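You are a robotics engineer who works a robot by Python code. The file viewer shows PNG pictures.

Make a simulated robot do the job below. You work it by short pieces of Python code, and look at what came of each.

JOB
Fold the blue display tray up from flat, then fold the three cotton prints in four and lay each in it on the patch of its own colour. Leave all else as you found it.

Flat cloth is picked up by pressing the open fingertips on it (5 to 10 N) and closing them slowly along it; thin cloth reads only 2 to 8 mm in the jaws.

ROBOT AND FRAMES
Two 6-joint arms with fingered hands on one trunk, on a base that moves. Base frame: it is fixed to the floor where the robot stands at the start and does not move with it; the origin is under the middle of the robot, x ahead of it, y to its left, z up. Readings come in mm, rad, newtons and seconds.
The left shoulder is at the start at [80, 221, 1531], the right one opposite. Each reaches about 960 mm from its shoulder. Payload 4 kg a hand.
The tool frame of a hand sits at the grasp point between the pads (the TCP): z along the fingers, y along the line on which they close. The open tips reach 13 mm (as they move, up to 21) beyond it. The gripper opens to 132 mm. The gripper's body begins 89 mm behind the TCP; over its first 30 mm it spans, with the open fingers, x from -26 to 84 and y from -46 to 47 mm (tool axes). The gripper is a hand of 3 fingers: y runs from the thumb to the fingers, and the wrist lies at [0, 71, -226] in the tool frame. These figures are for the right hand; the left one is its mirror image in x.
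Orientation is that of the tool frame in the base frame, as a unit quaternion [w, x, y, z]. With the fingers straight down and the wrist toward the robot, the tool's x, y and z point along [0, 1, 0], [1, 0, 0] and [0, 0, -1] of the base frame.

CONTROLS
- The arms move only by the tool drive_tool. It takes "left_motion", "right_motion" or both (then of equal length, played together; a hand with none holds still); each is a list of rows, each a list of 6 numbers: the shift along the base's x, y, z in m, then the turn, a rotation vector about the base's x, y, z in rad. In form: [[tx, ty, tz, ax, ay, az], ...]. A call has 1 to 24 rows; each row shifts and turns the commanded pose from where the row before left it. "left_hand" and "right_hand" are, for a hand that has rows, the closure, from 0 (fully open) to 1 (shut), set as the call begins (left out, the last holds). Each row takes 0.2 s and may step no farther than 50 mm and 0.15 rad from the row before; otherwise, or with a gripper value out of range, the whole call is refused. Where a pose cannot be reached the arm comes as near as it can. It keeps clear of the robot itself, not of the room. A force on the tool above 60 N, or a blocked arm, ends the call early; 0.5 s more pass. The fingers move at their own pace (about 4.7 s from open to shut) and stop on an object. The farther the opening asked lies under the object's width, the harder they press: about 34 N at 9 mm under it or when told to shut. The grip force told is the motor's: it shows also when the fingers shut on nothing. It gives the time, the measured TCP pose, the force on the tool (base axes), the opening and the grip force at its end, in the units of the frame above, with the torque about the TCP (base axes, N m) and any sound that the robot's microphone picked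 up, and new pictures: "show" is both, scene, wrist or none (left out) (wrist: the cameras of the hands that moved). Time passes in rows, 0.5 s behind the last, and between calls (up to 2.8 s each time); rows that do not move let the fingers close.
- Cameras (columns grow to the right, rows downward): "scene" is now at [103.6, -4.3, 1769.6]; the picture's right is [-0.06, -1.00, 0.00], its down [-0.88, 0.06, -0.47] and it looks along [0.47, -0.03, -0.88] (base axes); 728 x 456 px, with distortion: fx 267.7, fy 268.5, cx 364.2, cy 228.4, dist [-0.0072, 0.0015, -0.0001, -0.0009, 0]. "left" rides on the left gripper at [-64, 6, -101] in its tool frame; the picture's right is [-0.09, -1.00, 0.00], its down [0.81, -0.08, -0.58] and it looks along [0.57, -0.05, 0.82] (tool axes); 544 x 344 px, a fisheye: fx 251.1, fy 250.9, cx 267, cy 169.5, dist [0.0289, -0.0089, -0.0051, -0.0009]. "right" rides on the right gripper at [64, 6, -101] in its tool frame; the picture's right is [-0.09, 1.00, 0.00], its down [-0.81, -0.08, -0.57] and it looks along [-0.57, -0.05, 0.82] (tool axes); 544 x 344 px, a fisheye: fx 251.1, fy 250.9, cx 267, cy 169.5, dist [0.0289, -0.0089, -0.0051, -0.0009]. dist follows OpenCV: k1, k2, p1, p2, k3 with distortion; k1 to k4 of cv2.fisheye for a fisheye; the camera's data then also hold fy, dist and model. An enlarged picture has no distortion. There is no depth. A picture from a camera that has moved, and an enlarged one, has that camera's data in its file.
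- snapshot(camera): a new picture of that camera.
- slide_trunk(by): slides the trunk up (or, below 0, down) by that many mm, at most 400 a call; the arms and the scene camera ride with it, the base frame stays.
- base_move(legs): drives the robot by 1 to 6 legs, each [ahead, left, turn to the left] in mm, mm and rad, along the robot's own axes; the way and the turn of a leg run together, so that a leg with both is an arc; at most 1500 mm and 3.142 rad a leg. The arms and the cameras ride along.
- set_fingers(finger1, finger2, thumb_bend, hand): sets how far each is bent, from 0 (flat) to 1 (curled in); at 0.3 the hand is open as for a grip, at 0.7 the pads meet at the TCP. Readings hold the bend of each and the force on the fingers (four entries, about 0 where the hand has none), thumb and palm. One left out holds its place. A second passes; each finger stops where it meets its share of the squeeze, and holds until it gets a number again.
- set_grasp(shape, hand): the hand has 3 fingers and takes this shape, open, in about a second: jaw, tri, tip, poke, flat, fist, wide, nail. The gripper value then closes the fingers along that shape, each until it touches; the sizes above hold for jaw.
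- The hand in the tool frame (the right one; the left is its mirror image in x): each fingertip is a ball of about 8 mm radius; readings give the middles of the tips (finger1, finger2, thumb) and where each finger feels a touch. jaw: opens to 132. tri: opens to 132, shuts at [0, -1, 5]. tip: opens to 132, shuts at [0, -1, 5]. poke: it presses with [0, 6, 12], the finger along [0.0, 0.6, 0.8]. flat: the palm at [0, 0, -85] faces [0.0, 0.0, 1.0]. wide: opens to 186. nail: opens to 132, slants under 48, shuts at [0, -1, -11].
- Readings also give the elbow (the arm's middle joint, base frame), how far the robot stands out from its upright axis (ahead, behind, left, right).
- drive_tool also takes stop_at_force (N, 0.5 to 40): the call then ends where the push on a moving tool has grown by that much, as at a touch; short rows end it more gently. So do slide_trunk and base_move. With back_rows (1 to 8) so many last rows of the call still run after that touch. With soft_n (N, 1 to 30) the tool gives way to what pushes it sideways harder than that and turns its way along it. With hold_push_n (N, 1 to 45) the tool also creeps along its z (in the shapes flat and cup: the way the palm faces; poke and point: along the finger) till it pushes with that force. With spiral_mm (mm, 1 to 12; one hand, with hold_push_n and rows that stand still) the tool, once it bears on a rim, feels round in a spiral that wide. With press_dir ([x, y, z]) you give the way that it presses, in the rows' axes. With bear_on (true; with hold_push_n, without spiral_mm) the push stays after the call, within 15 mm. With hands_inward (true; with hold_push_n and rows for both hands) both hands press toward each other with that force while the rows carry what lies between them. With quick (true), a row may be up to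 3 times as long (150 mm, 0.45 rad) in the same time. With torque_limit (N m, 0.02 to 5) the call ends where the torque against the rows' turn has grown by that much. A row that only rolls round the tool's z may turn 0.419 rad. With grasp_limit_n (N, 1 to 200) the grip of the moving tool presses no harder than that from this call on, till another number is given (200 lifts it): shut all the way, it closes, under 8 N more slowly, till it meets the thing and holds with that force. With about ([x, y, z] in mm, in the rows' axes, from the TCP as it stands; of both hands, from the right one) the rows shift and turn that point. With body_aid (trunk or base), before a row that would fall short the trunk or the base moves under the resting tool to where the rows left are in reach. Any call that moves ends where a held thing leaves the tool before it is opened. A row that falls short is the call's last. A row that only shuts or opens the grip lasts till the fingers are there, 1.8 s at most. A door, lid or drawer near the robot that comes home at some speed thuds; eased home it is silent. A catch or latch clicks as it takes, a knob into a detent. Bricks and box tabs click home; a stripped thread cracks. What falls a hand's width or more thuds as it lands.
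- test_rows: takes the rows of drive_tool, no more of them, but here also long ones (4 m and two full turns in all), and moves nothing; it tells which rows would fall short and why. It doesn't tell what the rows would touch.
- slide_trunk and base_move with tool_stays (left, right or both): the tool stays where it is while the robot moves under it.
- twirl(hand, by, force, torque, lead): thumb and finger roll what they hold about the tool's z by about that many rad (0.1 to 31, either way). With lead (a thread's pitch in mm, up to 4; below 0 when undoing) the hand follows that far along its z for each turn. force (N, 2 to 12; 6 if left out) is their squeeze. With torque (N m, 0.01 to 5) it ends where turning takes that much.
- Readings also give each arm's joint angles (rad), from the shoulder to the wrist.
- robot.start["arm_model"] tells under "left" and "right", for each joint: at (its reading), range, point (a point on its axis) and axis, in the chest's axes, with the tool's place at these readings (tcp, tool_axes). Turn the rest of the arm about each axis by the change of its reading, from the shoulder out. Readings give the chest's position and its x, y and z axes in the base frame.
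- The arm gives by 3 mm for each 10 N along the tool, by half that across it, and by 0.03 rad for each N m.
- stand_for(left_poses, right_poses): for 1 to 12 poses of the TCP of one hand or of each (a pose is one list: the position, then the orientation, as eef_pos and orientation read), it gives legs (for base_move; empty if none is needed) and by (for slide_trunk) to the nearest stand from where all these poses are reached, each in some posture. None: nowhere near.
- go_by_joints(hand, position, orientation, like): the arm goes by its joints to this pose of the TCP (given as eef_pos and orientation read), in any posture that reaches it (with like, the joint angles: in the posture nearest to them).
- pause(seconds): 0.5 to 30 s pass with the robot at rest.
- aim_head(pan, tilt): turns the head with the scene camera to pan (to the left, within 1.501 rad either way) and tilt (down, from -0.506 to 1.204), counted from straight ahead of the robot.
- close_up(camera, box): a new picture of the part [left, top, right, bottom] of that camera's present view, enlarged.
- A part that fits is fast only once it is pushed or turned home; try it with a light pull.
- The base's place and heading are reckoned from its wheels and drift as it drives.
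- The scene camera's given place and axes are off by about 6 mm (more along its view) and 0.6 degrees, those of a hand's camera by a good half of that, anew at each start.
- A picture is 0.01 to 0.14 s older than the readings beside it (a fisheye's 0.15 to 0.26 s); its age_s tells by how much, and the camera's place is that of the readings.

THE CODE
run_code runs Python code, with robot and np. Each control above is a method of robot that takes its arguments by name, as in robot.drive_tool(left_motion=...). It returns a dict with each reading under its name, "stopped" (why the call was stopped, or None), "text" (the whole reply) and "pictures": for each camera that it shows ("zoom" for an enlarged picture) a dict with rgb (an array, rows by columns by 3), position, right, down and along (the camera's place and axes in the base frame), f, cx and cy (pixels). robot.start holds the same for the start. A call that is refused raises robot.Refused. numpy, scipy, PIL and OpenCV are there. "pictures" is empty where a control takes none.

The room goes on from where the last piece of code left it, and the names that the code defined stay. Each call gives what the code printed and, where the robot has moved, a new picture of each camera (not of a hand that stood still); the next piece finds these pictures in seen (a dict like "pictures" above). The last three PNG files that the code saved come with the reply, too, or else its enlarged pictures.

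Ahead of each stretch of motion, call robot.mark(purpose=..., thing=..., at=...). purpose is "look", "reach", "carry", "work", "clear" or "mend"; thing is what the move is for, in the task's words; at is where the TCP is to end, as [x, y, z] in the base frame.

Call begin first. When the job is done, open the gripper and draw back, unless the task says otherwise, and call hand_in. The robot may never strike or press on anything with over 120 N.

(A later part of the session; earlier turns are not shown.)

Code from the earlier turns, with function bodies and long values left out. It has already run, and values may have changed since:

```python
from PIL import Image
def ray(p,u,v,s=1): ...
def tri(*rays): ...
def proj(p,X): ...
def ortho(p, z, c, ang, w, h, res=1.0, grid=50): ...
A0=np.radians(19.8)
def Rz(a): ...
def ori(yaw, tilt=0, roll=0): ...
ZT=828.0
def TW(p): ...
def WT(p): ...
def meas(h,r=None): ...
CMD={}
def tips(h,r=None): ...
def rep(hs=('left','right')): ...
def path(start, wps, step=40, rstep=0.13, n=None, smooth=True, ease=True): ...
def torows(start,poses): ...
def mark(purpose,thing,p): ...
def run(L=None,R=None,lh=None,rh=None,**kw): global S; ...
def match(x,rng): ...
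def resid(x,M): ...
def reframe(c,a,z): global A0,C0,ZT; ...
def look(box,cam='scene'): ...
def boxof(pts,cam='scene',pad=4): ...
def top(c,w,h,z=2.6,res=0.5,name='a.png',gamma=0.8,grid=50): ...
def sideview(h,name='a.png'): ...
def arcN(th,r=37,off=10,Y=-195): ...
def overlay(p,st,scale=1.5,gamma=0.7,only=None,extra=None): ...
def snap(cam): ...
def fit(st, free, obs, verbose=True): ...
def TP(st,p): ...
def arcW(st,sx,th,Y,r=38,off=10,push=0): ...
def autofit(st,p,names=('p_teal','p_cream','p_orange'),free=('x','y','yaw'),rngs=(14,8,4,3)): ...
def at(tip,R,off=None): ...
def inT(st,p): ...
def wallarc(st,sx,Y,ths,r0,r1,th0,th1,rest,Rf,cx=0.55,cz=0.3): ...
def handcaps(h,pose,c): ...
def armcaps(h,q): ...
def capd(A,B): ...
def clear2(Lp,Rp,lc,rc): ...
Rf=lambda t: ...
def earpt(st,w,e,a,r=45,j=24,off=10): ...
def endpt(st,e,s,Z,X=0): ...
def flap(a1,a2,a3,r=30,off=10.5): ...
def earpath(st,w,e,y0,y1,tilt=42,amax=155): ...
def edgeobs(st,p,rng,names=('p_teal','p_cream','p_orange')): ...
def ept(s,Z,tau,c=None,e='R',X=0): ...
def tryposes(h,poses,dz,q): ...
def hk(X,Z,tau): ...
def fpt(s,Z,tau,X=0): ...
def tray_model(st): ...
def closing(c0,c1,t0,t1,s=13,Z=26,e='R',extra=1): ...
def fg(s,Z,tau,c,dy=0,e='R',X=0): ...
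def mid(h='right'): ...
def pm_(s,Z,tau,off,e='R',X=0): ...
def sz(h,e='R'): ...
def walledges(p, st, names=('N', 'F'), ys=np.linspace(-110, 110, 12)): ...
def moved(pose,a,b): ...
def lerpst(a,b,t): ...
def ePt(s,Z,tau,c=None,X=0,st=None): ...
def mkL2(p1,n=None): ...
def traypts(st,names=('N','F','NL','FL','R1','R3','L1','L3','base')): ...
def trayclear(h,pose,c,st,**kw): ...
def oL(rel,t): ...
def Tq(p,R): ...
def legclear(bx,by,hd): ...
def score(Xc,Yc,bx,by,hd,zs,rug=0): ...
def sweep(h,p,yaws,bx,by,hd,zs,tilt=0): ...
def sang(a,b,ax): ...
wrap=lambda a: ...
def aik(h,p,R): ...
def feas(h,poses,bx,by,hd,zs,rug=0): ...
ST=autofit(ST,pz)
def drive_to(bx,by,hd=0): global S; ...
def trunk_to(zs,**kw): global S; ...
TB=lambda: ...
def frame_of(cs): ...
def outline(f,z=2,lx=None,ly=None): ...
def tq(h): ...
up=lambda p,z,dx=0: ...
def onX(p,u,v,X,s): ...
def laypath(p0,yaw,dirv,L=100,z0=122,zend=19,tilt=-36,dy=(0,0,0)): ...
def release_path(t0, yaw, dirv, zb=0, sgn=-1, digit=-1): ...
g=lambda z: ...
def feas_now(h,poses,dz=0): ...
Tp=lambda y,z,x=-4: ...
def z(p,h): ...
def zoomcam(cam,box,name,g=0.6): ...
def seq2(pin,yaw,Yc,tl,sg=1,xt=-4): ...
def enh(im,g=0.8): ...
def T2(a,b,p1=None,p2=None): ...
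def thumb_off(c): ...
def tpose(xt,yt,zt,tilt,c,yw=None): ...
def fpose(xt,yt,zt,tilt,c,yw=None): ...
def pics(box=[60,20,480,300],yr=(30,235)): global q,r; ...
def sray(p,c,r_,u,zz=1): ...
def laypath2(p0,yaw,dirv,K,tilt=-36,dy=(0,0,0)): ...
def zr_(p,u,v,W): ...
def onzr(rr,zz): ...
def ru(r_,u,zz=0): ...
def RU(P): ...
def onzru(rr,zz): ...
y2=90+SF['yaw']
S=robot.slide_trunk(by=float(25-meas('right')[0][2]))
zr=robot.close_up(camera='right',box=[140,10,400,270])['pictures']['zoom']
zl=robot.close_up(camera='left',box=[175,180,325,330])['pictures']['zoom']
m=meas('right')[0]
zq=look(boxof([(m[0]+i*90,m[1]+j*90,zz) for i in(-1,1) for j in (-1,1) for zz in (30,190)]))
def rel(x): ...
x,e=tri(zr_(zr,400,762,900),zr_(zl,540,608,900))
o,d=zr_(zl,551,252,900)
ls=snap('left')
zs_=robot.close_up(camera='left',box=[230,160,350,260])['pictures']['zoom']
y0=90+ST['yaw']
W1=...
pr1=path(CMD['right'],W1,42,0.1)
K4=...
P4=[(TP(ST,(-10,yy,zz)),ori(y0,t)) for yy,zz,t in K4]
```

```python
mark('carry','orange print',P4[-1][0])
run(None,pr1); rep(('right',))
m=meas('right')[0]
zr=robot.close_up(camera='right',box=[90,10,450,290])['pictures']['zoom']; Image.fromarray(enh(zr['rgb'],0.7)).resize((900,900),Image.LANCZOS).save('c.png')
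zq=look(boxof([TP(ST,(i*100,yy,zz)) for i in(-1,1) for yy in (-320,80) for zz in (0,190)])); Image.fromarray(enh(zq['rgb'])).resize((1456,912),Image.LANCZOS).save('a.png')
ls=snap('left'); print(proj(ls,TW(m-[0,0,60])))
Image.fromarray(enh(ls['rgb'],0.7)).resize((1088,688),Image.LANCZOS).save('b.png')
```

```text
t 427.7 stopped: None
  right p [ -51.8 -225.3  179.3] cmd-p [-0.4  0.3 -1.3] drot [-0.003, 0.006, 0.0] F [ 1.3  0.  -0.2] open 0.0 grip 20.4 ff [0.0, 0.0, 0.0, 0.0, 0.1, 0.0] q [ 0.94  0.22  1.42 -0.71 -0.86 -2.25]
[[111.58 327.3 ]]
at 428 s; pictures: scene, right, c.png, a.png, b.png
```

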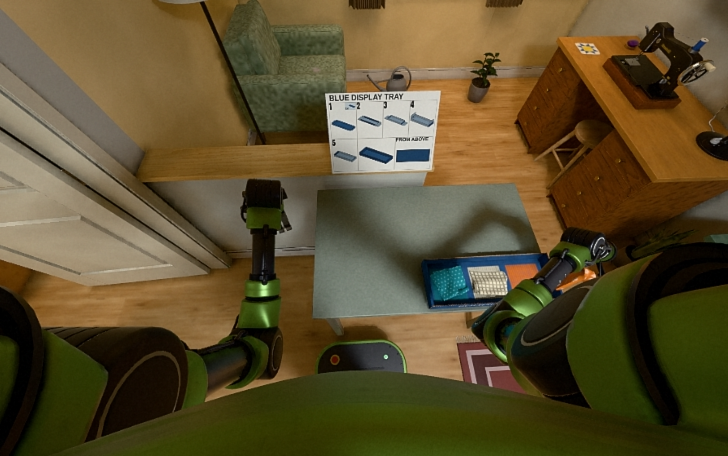

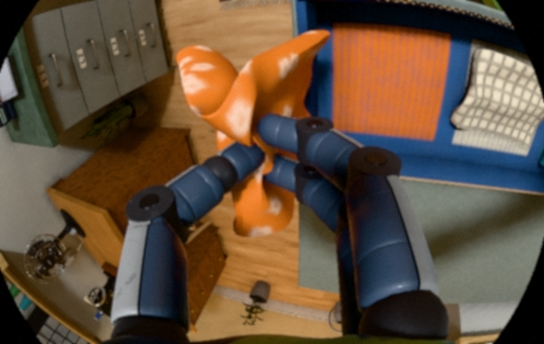

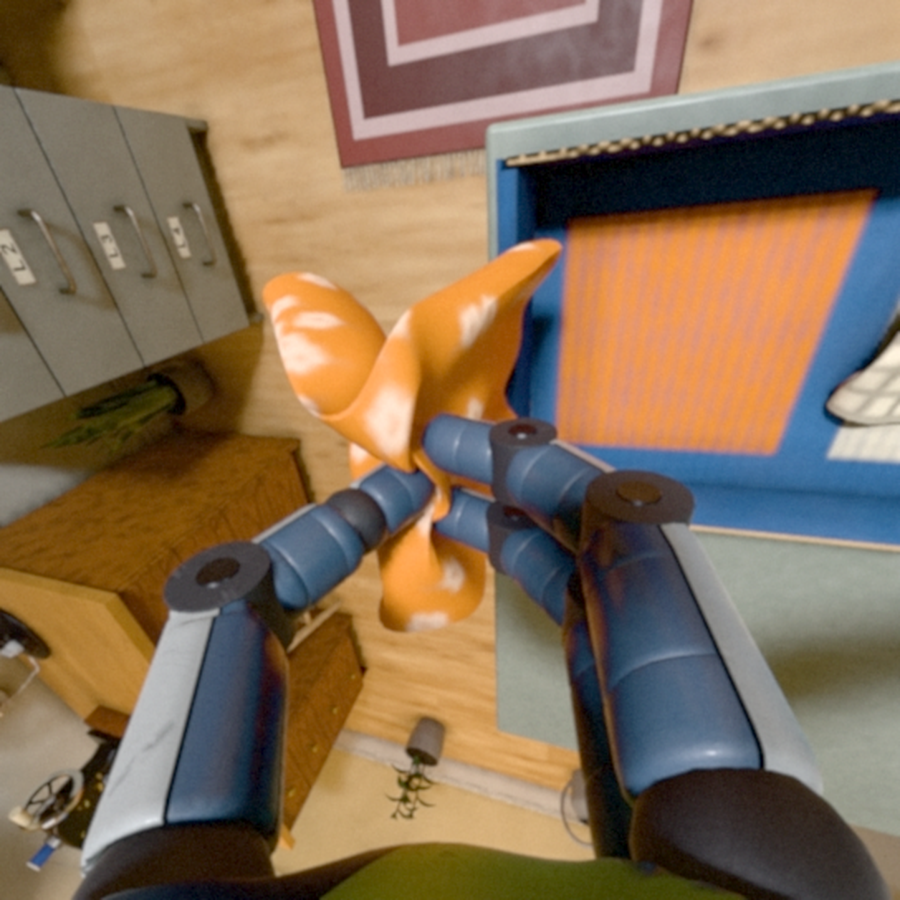

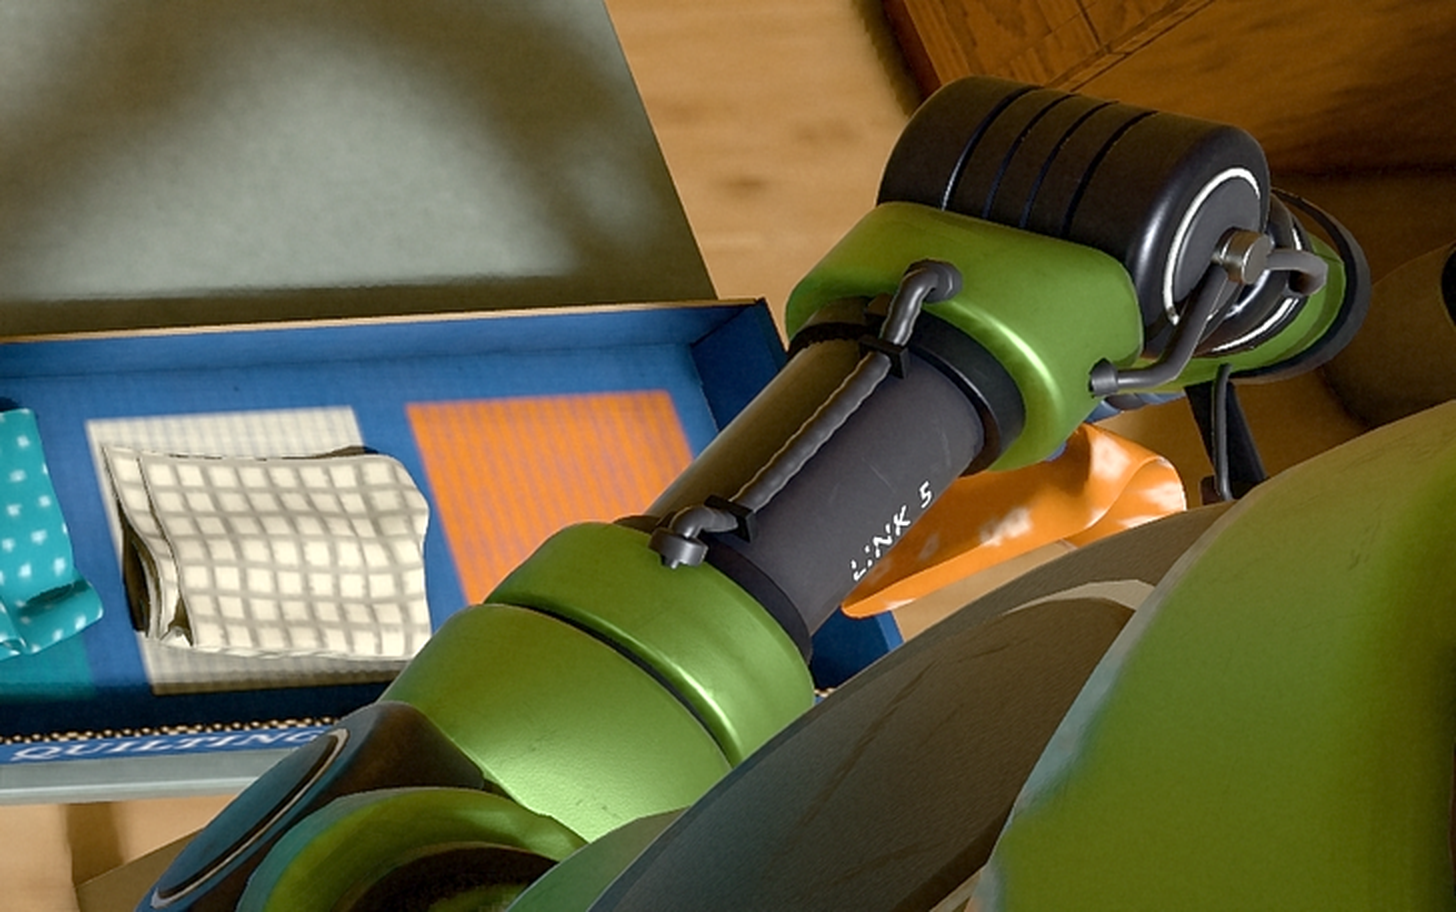

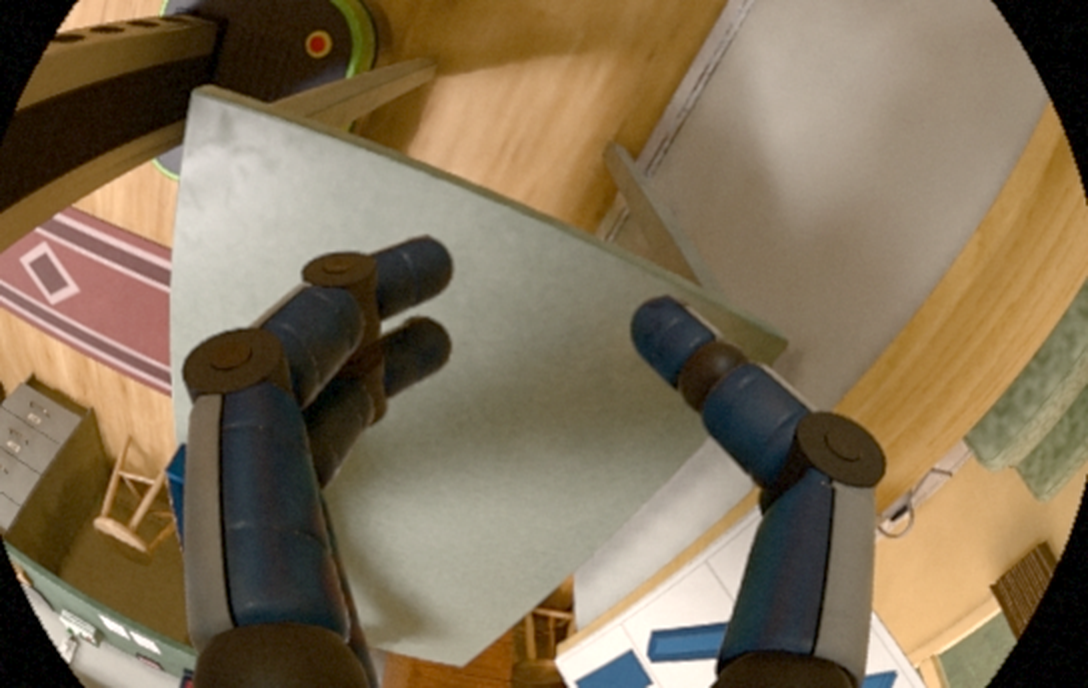

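```python
x,e=tri(zr_(zr,558,247,900),zr_(zq,843,610,1456)); print('finger near corner',inT(ST,WT(x)).round(0),e,'TCP',inT(ST,m).round(0))
z2=robot.close_up(camera='right',box=[280,0,544,220])['pictures']['zoom']
Image.fromarray(overlay(z2,ST,1.7,0.7)).save('c.png')
Image.fromarray(overlay(zq,ST,1.6,0.7)).save('a.png')
```

```text
finger near corner [[ -55. -209.   58.]] [0.1, 0.1] TCP [[ -10. -226.  179.]]
at 428 s; pictures: c.png, a.png
```

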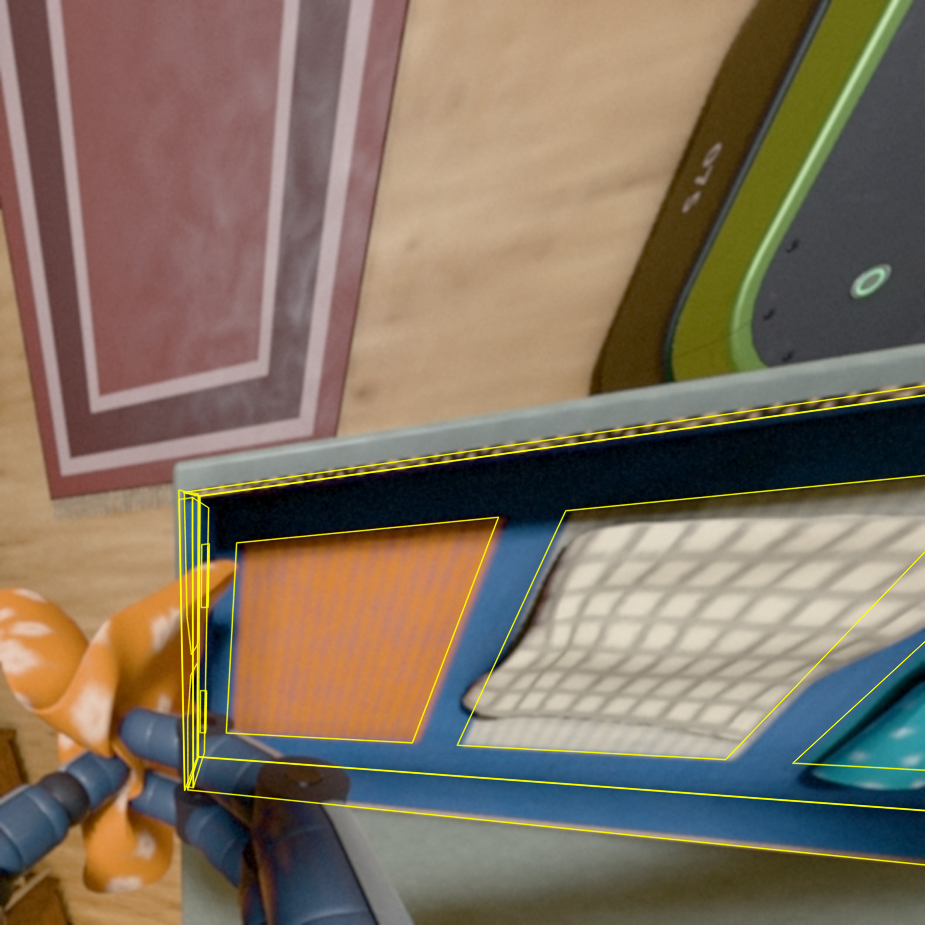

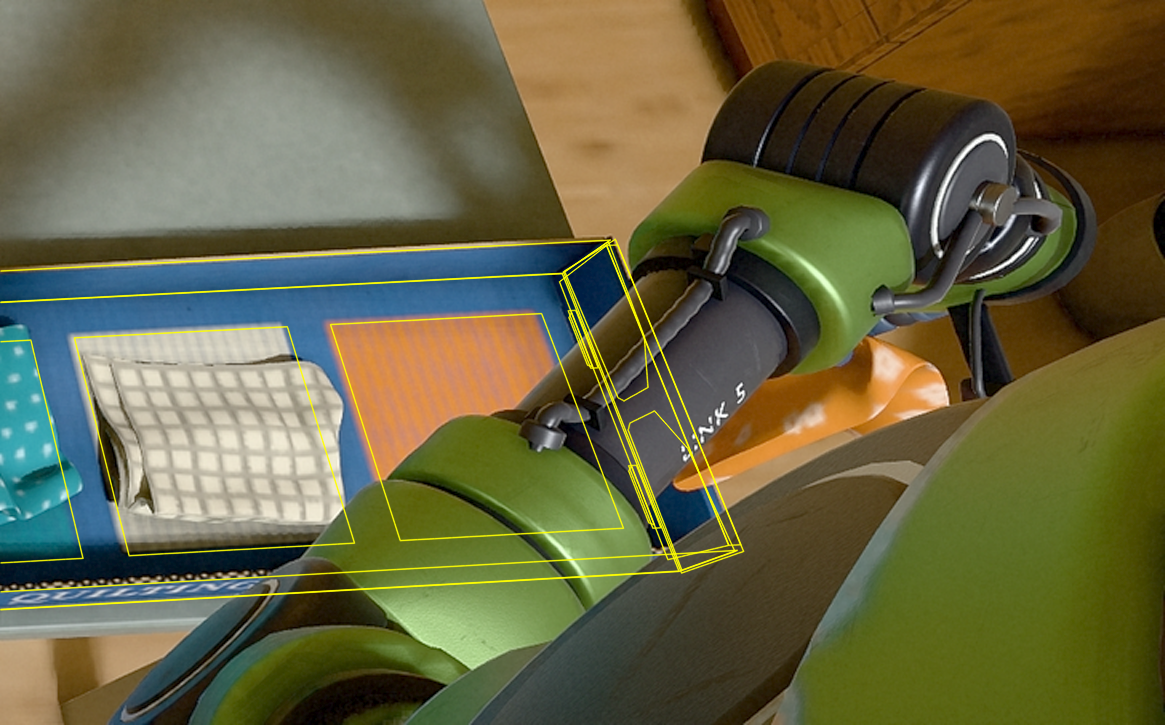

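```python
ST.update(x=-42,y=3)
K4=[(-252,181,-18),(-277,171,-18),(-287,150,-18),(-279,136,-18),(-255,132,-18),(-222,126,-18),(-186,109,-18),(-156,87,-18),(-131,62,-19),(-113,40,-20),(-102,26,-20),(-98,21,-20)]
P4=[(TP(ST,(-10,yy,zz)),ori(y0,t)) for yy,zz,t in K4]
pr=path(CMD['right'],P4,22,0.1); print(len(pr)); print(feas_now('right',pr).round(2)[::3]); print(min(trayclear('right',p_,1,ST) for p_ in pr))
k=[i for i,(p_,_) in enumerate(pr) if p_[2]<100][0]; print(k,inT(ST,pr[k-1][0]))
run(None,pr[:k]); rep(('right',))
zr=robot.close_up(camera='right',box=[90,10,450,290])['pictures']['zoom']; Image.fromarray(enh(zr['rgb'],0.7)).resize((900,900),Image.LANCZOS).save('c.png')
zq=look(boxof([TP(ST,(i*100,yy,zz)) for i in(-1,1) for yy in (-320,0) for zz in (0,130)])); Image.fromarray(enh(zq['rgb'])).save('a.png')
```

```text
16
[[  0.94   0.25   1.37  -0.73  -0.85  -2.25 603.03]
 [  1.     0.38   1.09  -0.79  -0.71  -2.16 652.68]
 [  0.93   0.26   1.2   -0.84  -0.74  -2.09 634.12]
 [  0.86   0.14   1.28  -0.91  -0.78  -1.97 620.06]
 [  0.77   0.08   1.23  -1.06  -0.78  -1.75 630.01]
 [  0.7    0.07   1.1   -1.22  -0.78  -1.52 650.71]]
(52.7, 'f0/N')
10 [[ -10.   -177.36  103.54]]
t 430.2 stopped: None
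  right p [ -50.8 -174.1  105.5] cmd-p [-0.6 -0.3 -2. ] drot [-0.001, 0.005, 0.0] F [ 0.7 -0.8 -0.4] open 0.0 grip 19.8 ff [0.1, 0.1, 0.0, 0.0, 0.1, 0.1] q [ 0.86  0.13  1.31 -0.89 -0.78 -1.99]
at 431 s; pictures: scene, right, c.png, a.png
```

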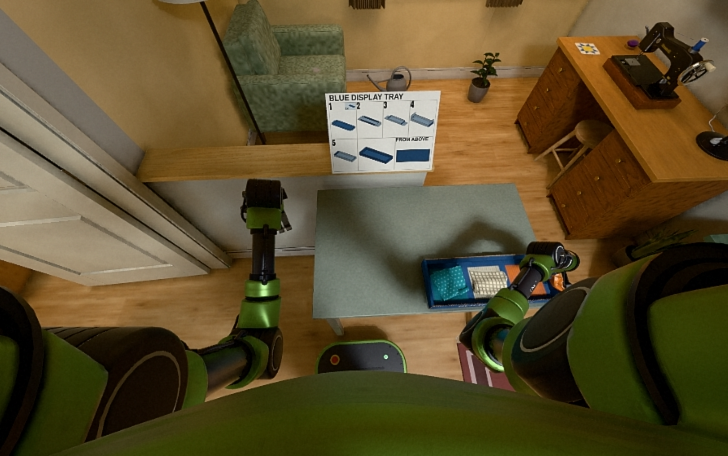

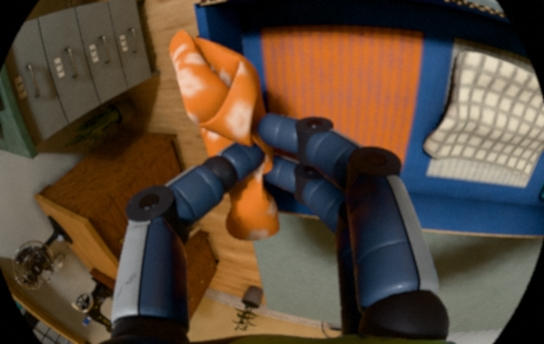

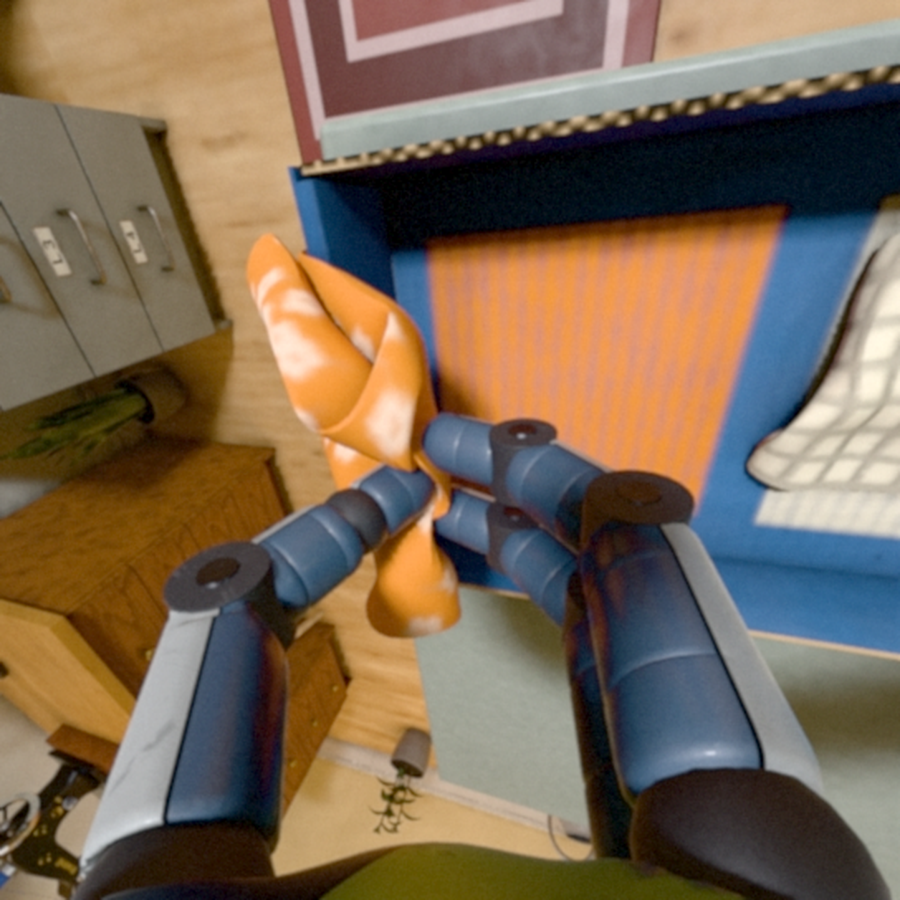

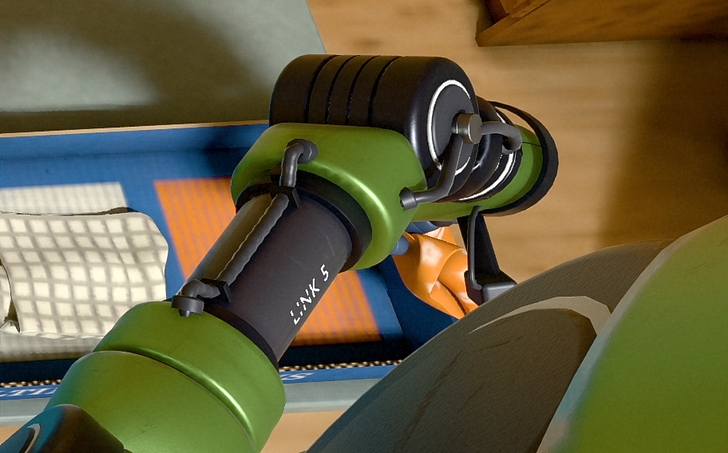

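```python
run(None,pr[k:]); rep(('right',)); print(inT(ST,tips('right')).round(1))
zr=robot.close_up(camera='right',box=[70,10,430,290])['pictures']['zoom']; Image.fromarray(enh(zr['rgb'],0.7)).resize((900,900),Image.LANCZOS).save('c.png')
zq=look(boxof([TP(ST,(i*100,yy,zz)) for i in(-1,1) for yy in (-250,0) for zz in (0,60)])); Image.fromarray(enh(zq['rgb'])).save('a.png')
```

```text
t 432.3 stopped: None
  right p [-51.3 -94.5  23.4] cmd-p [-0.3 -0.6 -2.4] drot [-0.008, 0.001, 0.002] F [ 1.2 -1.   1.6] open 0.0 grip 20.1 ff [0.0, 0.0, 0.0, 0.0, 0.2, 0.1] q [ 0.71  0.06  1.13 -1.2  -0.78 -1.54]
[[ -21.2  -93.8   17.7]
 [   2.1  -95.3   17.6]
 [  -9.3 -106.3   23.8]]
at 433 s; pictures: scene, right, c.png, a.png
```

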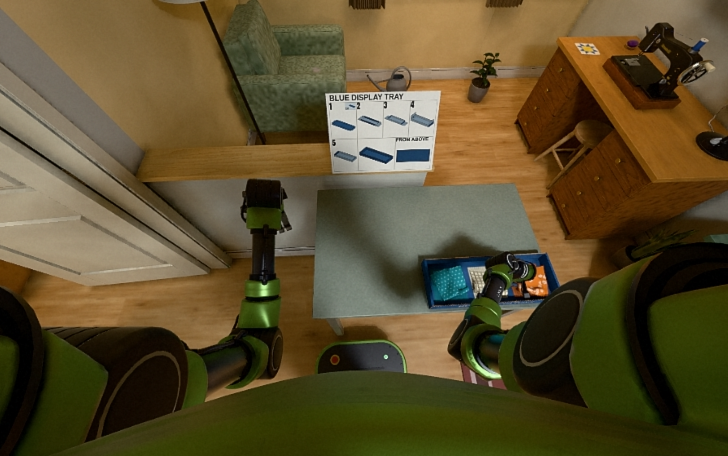

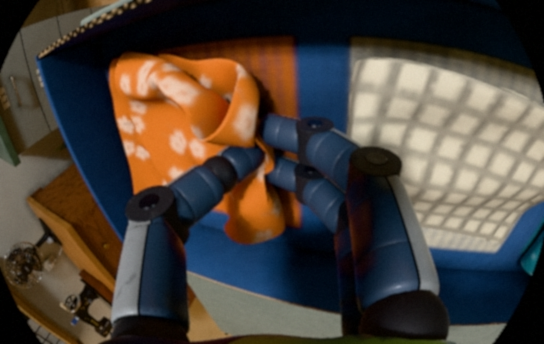

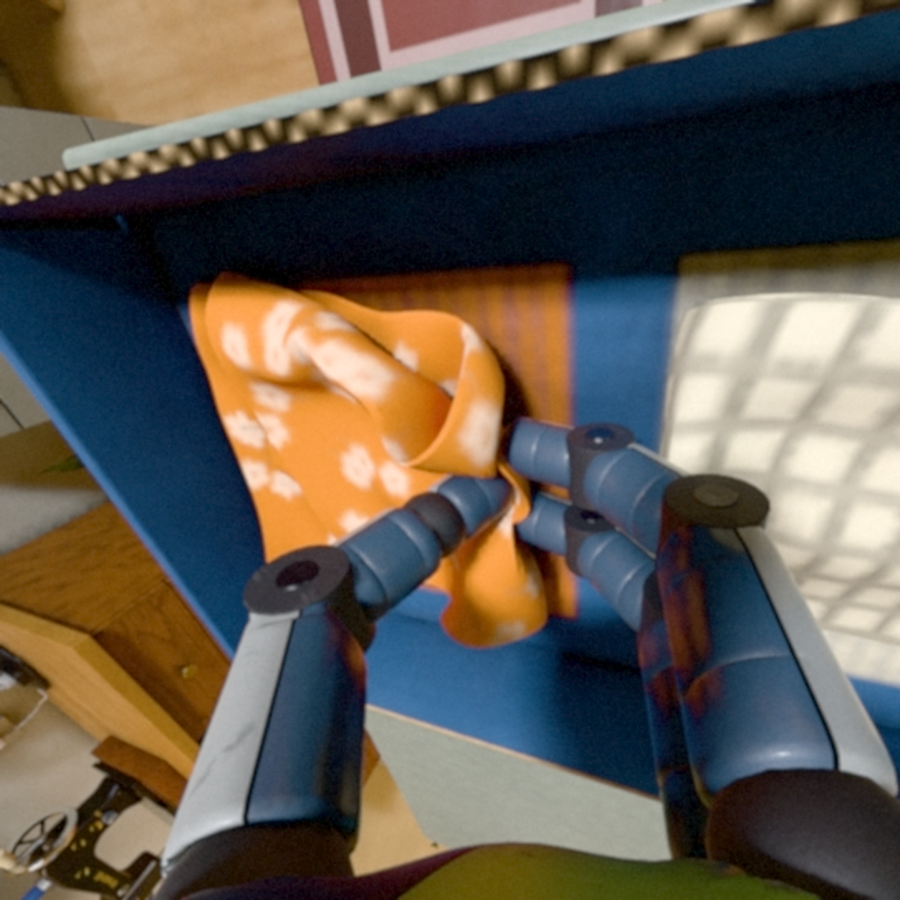

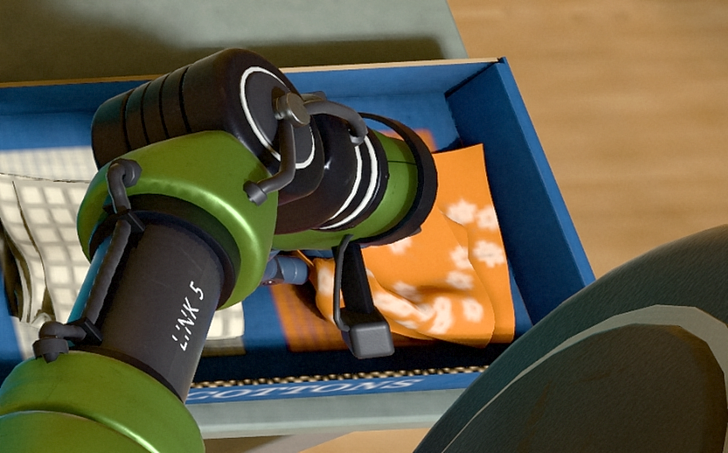

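```python
def boxclear(pose,c,ymin,ymax,ztop):
    best=1e9
    for n,a,b,rr in handcaps('right',pose,c):
        for t in np.linspace(0,1,9):
            P=inT(ST,a+(b-a)*t)[0]; dy_=max(ymin-P[1],P[1]-ymax,0); dz_=max(P[2]-ztop,0)
            best=min(best,np.hypot(dy_,dz_)-rr)
    return round(best,1)
K=[(-105,23.5,-13,.95),(-102,24,-5.5,.9),(-97,24.5,2,.87),(-91,24.5,9.5,.87),(-84,25,16,.87),(-77,26,21,.87),(-72,33,22,.87),(-70,52,20,.87)]
RP=[tpose(-10,yy,zz,t,c) for yy,zz,t,c in K]
print([boxclear(p_,k_[3],-58,60,22) for p_,k_ in zip(RP,K)])
print(np.abs(np.array(torows(CMD['right'],RP))).round(3)); print(feas_now('right',RP).round(2))
x,e=tri(zr_(zr,668,400,900),ray(zq,243,322)); print(inT(ST,WT(x)),e)
```

```text
[np.float64(4.0), np.float64(2.4), np.float64(-2.2), np.float64(-0.4), np.float64(3.9), np.float64(7.8), np.float64(9.4), np.float64(23.8)]
[[0.   0.01 0.   0.11 0.04 0.  ]
 [0.   0.01 0.   0.12 0.05 0.  ]
 [0.   0.01 0.   0.12 0.05 0.  ]
 [0.   0.01 0.   0.12 0.05 0.  ]
 [0.   0.01 0.   0.11 0.04 0.  ]
 [0.   0.01 0.   0.08 0.03 0.  ]
 [0.   0.01 0.01 0.02 0.01 0.  ]
 [0.   0.   0.02 0.03 0.01 0.  ]]
[[  0.74   0.08   1.16  -0.99  -0.78  -1.74 641.99]
 [  0.78   0.1    1.18  -0.77  -0.82  -1.95 638.4 ]
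 [  0.82   0.13   1.18  -0.58  -0.88  -2.12 638.69]
 [  0.86   0.18   1.14  -0.42  -0.95  -2.25 644.41]
 [  0.89   0.22   1.1   -0.31  -1.01  -2.34 651.69]
 [  0.91   0.26   1.05  -0.23  -1.06  -2.39 658.03]
 [  0.91   0.25   1.09  -0.22  -1.1   -2.41 652.62]
 [  0.89   0.2    1.21  -0.24  -1.15  -2.4  633.22]]
[[-42.48 -58.8   18.65]] [5.3, 5.3]
at 433 s; pictures: none, as the robot has not moved
```

```python
K=[(-106,23,-12,.95),(-104,24.5,-4,.9),(-100,25.5,4,.87),(-94,25.5,12,.87),(-86,25,19,.87),(-78,26,22,.87),(-72,33,22,.87),(-70,53,20,.87)]
RP=[tpose(-10,yy,zz,t,c) for yy,zz,t,c in K]
R2=path(RP[-1],[(TP(ST,(-2,-45,110)),ori(y0,10)),(TP(ST,(25,-30,165)),ori(y0,0))],32,0.1,ease=False)
print([boxclear((p_[0]+[0,0,2],p_[1]),k_[3],-58,60,22) for p_,k_ in zip(RP,K)],np.abs(np.array(torows(CMD['right'],RP+R2))).max(0).round(3))
mark('clear','orange print',R2[-1][0])
run(None,RP+R2,None,0.87); rep(('right',))
zr=robot.close_up(camera='right',box=[20,0,330,240])['pictures']['zoom']; Image.fromarray(enh(zr['rgb'],0.7)).resize((1000,1000),Image.LANCZOS).save('c.png')
zq=look(boxof([TP(ST,(i*100,yy,zz)) for i in(-1,1) for yy in (-250,0) for zz in (0,60)])); Image.fromarray(enh(zq['rgb'])).save('a.png')
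```

```text
[np.float64(6.5), np.float64(6.1), np.float64(2.8), np.float64(4.4), np.float64(7.6), np.float64(10.3), np.float64(10.7), np.float64(26.6)] [0.01 0.01 0.03 0.13 0.05 0.  ]
t 435.8 stopped: None
  right p [-16.  -26.3 166.8] cmd-p [-0.9 -0.6 -1.8] drot [-0.006, 0.003, 0.003] F [0. 0. 0.] open 17.5 grip 0.1 ff [0.1, 0.0, 0.1, 0.0, 0.0, 0.0] q [ 0.66  0.03  1.71 -0.55 -1.31 -2.2 ]
at 436 s; pictures: scene, right, c.png, a.png
```

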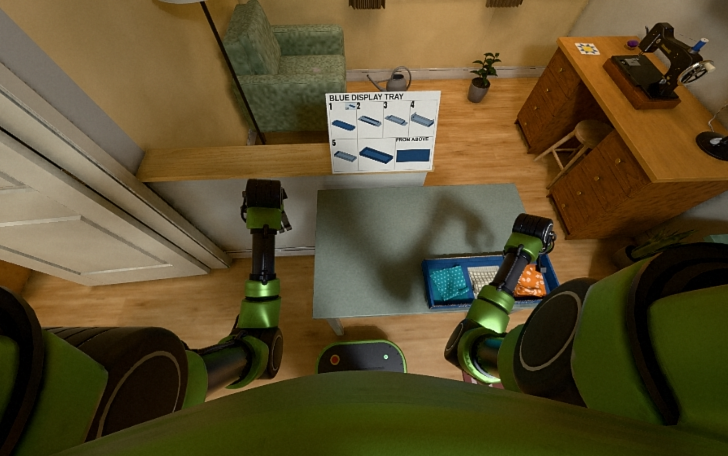

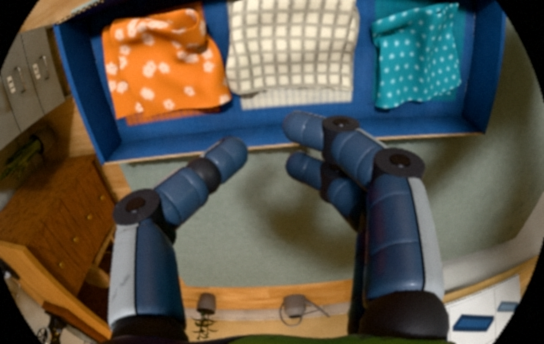

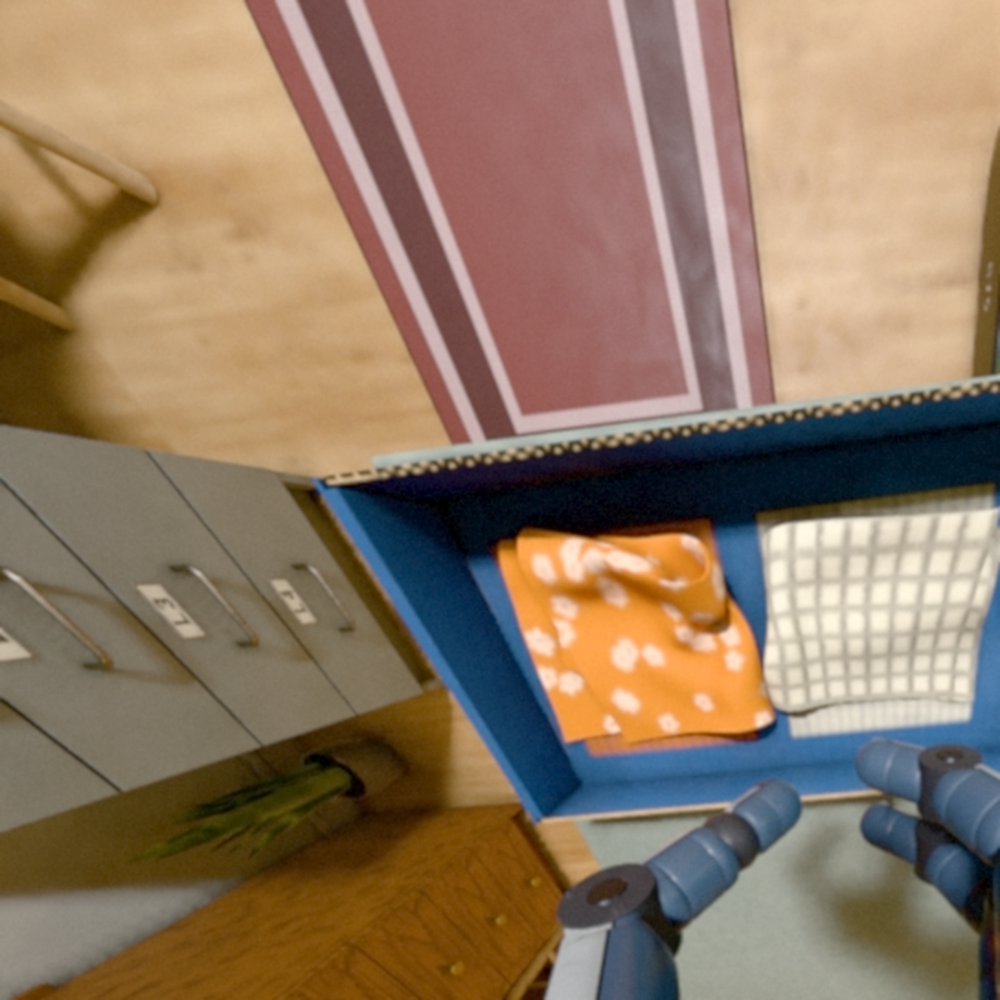

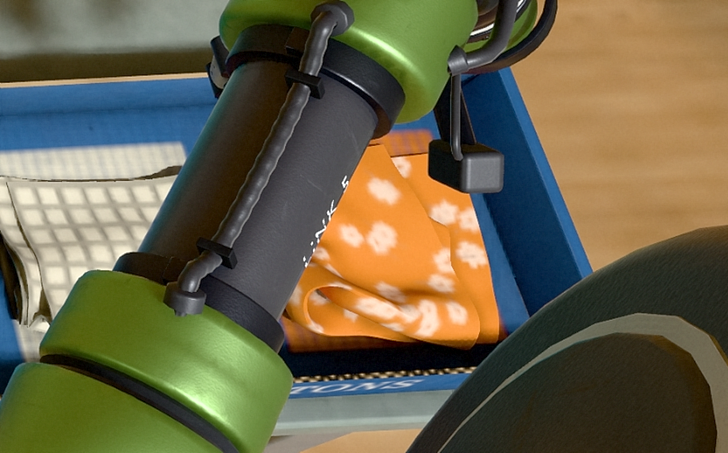

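```python
zr=robot.close_up(camera='right',box=[92,0,242,135])['pictures']['zoom']; Image.fromarray(enh(zr['rgb'],1.2)).resize((1100,1100),Image.LANCZOS).save('c.png')
zq=look(boxof([TP(ST,(i*70,yy,zz)) for i in(-1,1) for yy in (-225,-70) for zz in (0,30)])); Image.fromarray(enh(zq['rgb'],1.3)).resize((1456,912),Image.LANCZOS).save('a.png')
im=ortho(zr,ZT+8,TW(TP(ST,(0,-150,0))),A0,200,180,0.2,25); Image.fromarray(enh(im,1.2)).save('b.png')
```

```text
at 436 s; pictures: c.png, a.png, b.png
```

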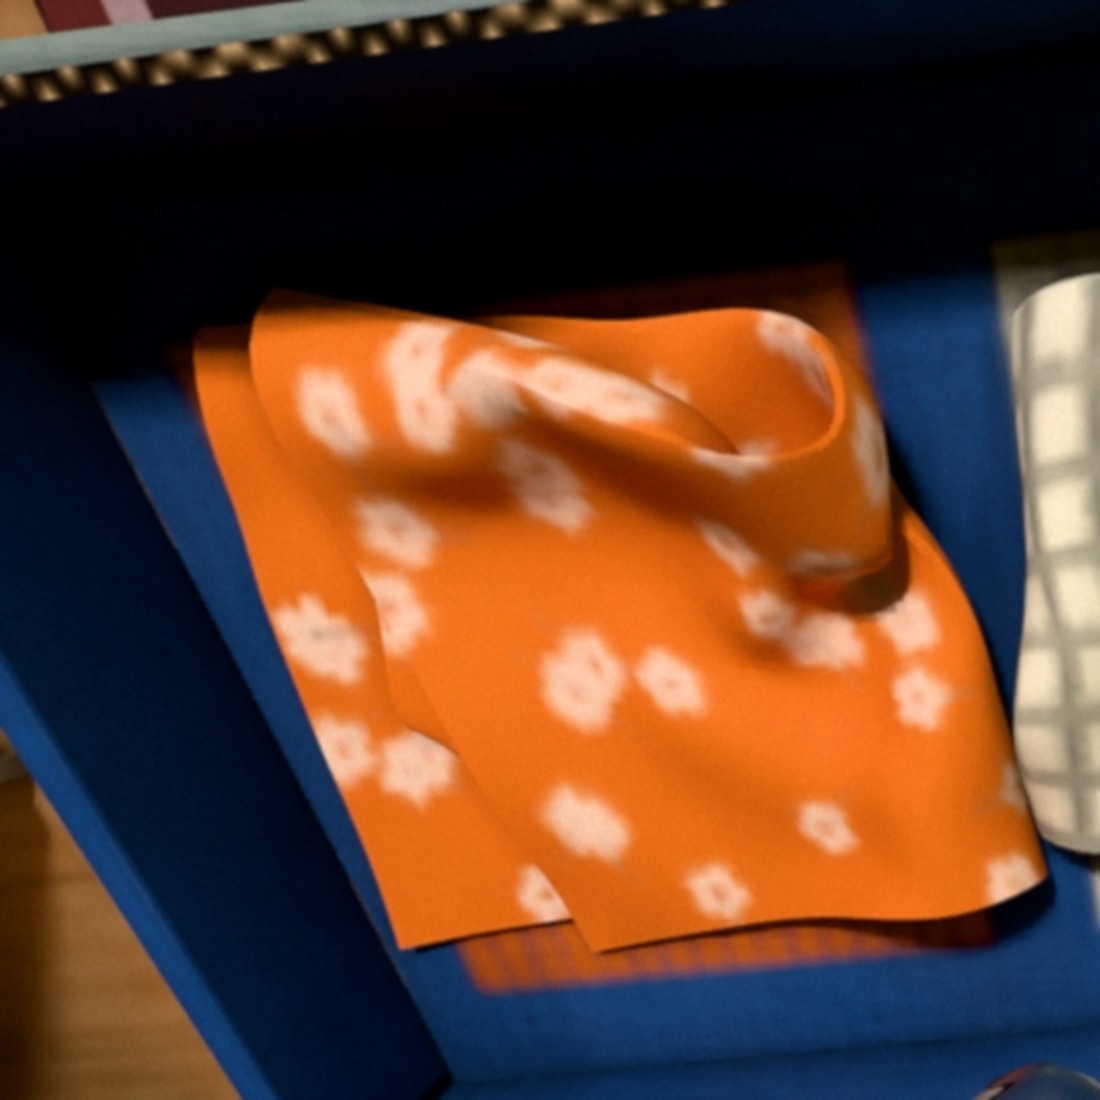

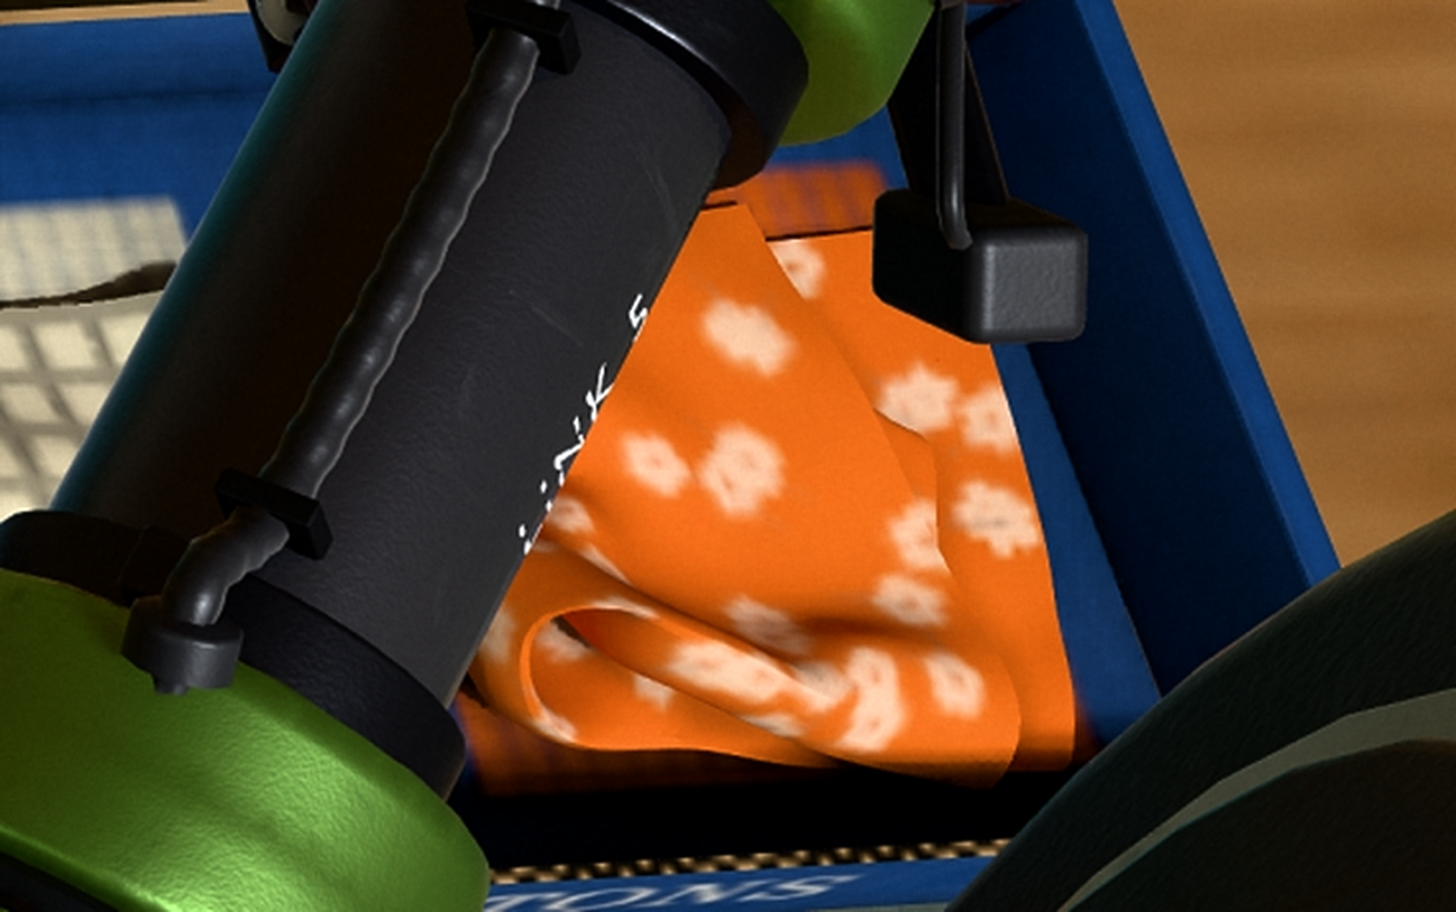

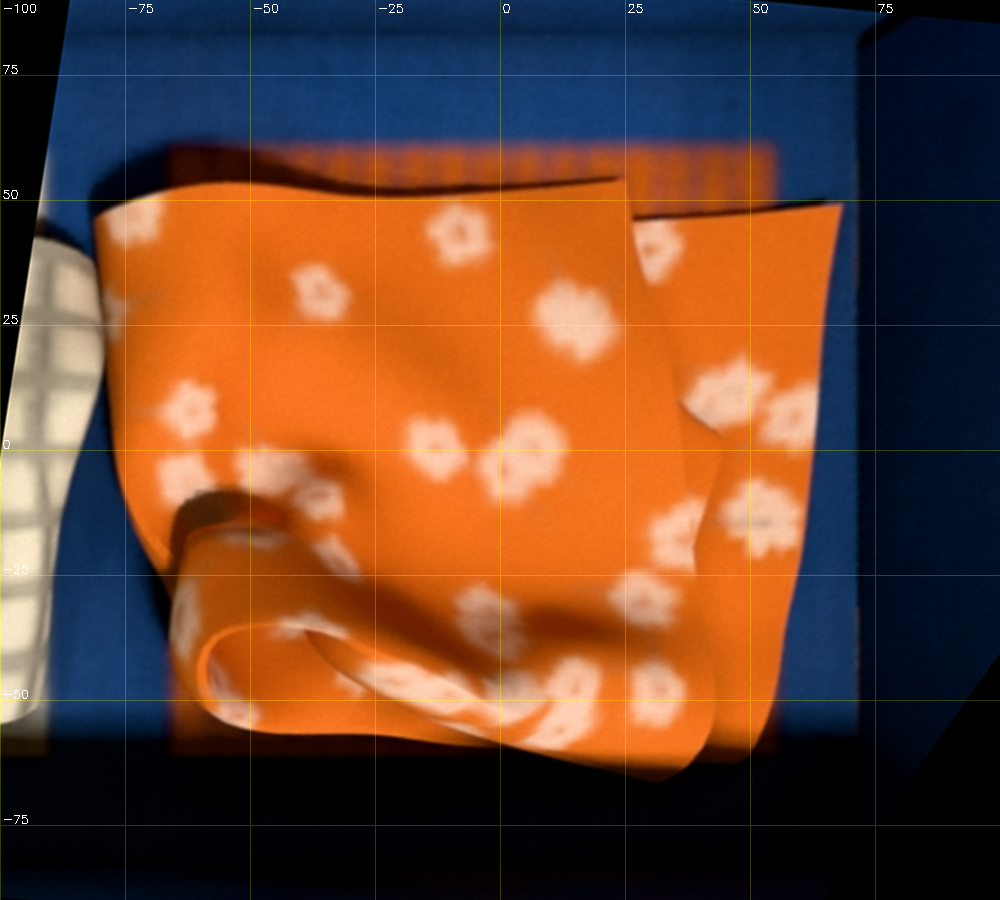

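```python
for nm,a,b in [('rim top',(740,465),(625,607)),('rim front',(790,335),(548,725)),('flower on edge',(595,388),(722,672)),('flower2',(487,385),(818,688)),('near corner',(275,292),(995,785)),
               ('flower end',(333,410),(955,683)),('flower pair',(418,352),(866,728)),('flower pair2',(428,420),(872,672)),('flower in',(395,533),(908,598)),('flower in2',(540,487),(760,620)),('centre flower',(582,682),(742,468)),('far corner',(597,951),(747,203)),('bottom flower',(322,638),(997,515)),('bottom near',(200,330),(1072,765))]:
    x,e=tri(zr_(zr,*a,1100),zr_(zq,*b,1456)); print(nm,inT(ST,WT(x)).round(1),e)
```

```text
rim top [[ -36.1 -100.3   43.6]] [1.8, 1.8]
rim front [[-52.2 -94.5  16.9]] [1.1, 1.1]
flower on edge [[ -47.4 -124.    30.3]] [0.5, 0.5]
flower2 [[ -49.9 -144.8   24.3]] [1.1, 1.1]
near corner [[ -66.7 -184.9    5.4]] [1.3, 1.3]
flower end [[ -49.1 -176.2   17.6]] [1.2, 1.2]
flower pair [[ -55.7 -159.8   12.3]] [0.6, 0.6]
flower pair2 [[ -46.3 -159.6   19.2]] [1.2, 1.2]
flower in [[ -30.2 -178.6   10.2]] [0.8, 0.8]
flower in2 [[ -34.4 -145.3   15.3]] [0.1, 0.1]
centre flower [[  -3.  -151.7   15. ]] [0.9, 0.9]
far corner [[  42.3 -154.9   41.4]] [0.4, 0.4]
bottom flower [[ -14.1 -203.8    7.7]] [1.3, 1.3]
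bottom near [[ -63.1 -203.4    2.1]] [1.7, 1.7]
at 436 s; pictures: none, as the robot has not moved
```

```python
zr0=zr
W=[(TP(ST,(-5,-100,125)),ori(y0,0)),(TP(ST,(-25,-135,88)),ori(y0,0))]
pr=path(CMD['right'],W,32,0.1); print(len(pr),feas_now('right',pr[-1:]).round(2),min(trayclear('right',p_,.6,ST) for p_ in pr))
mark('mend','orange print',TP(ST,(-28,-135,27)))
run(None,pr,None,0.6); rep(('right',))
zr=robot.close_up(camera='right',box=[110,0,410,240])['pictures']['zoom']; Image.fromarray(enh(zr['rgb'],1.1)).resize((1100,1100),Image.LANCZOS).save('c.png')
print(inT(ST,WT(zr['position'])))
```

```text
6 [[  0.92   0.16   1.31  -0.5   -0.95  -2.31 614.29]] (51.6, 'f2/N')
t 437.5 stopped: None
  right p [ -65.6 -132.3   90. ] cmd-p [-1.   0.2 -2. ] drot [-0.002, 0.002, 0.003] F [-0.1  0.6  0.4] open 52.6 grip 0.0 ff [0.1, 0.0, 0.0, 0.0, 0.0, 0.0] q [ 0.92  0.15  1.34 -0.49 -0.96 -2.32]
[[ -88.62 -129.15  191.2 ]]
at 437 s; pictures: scene, right, c.png
```

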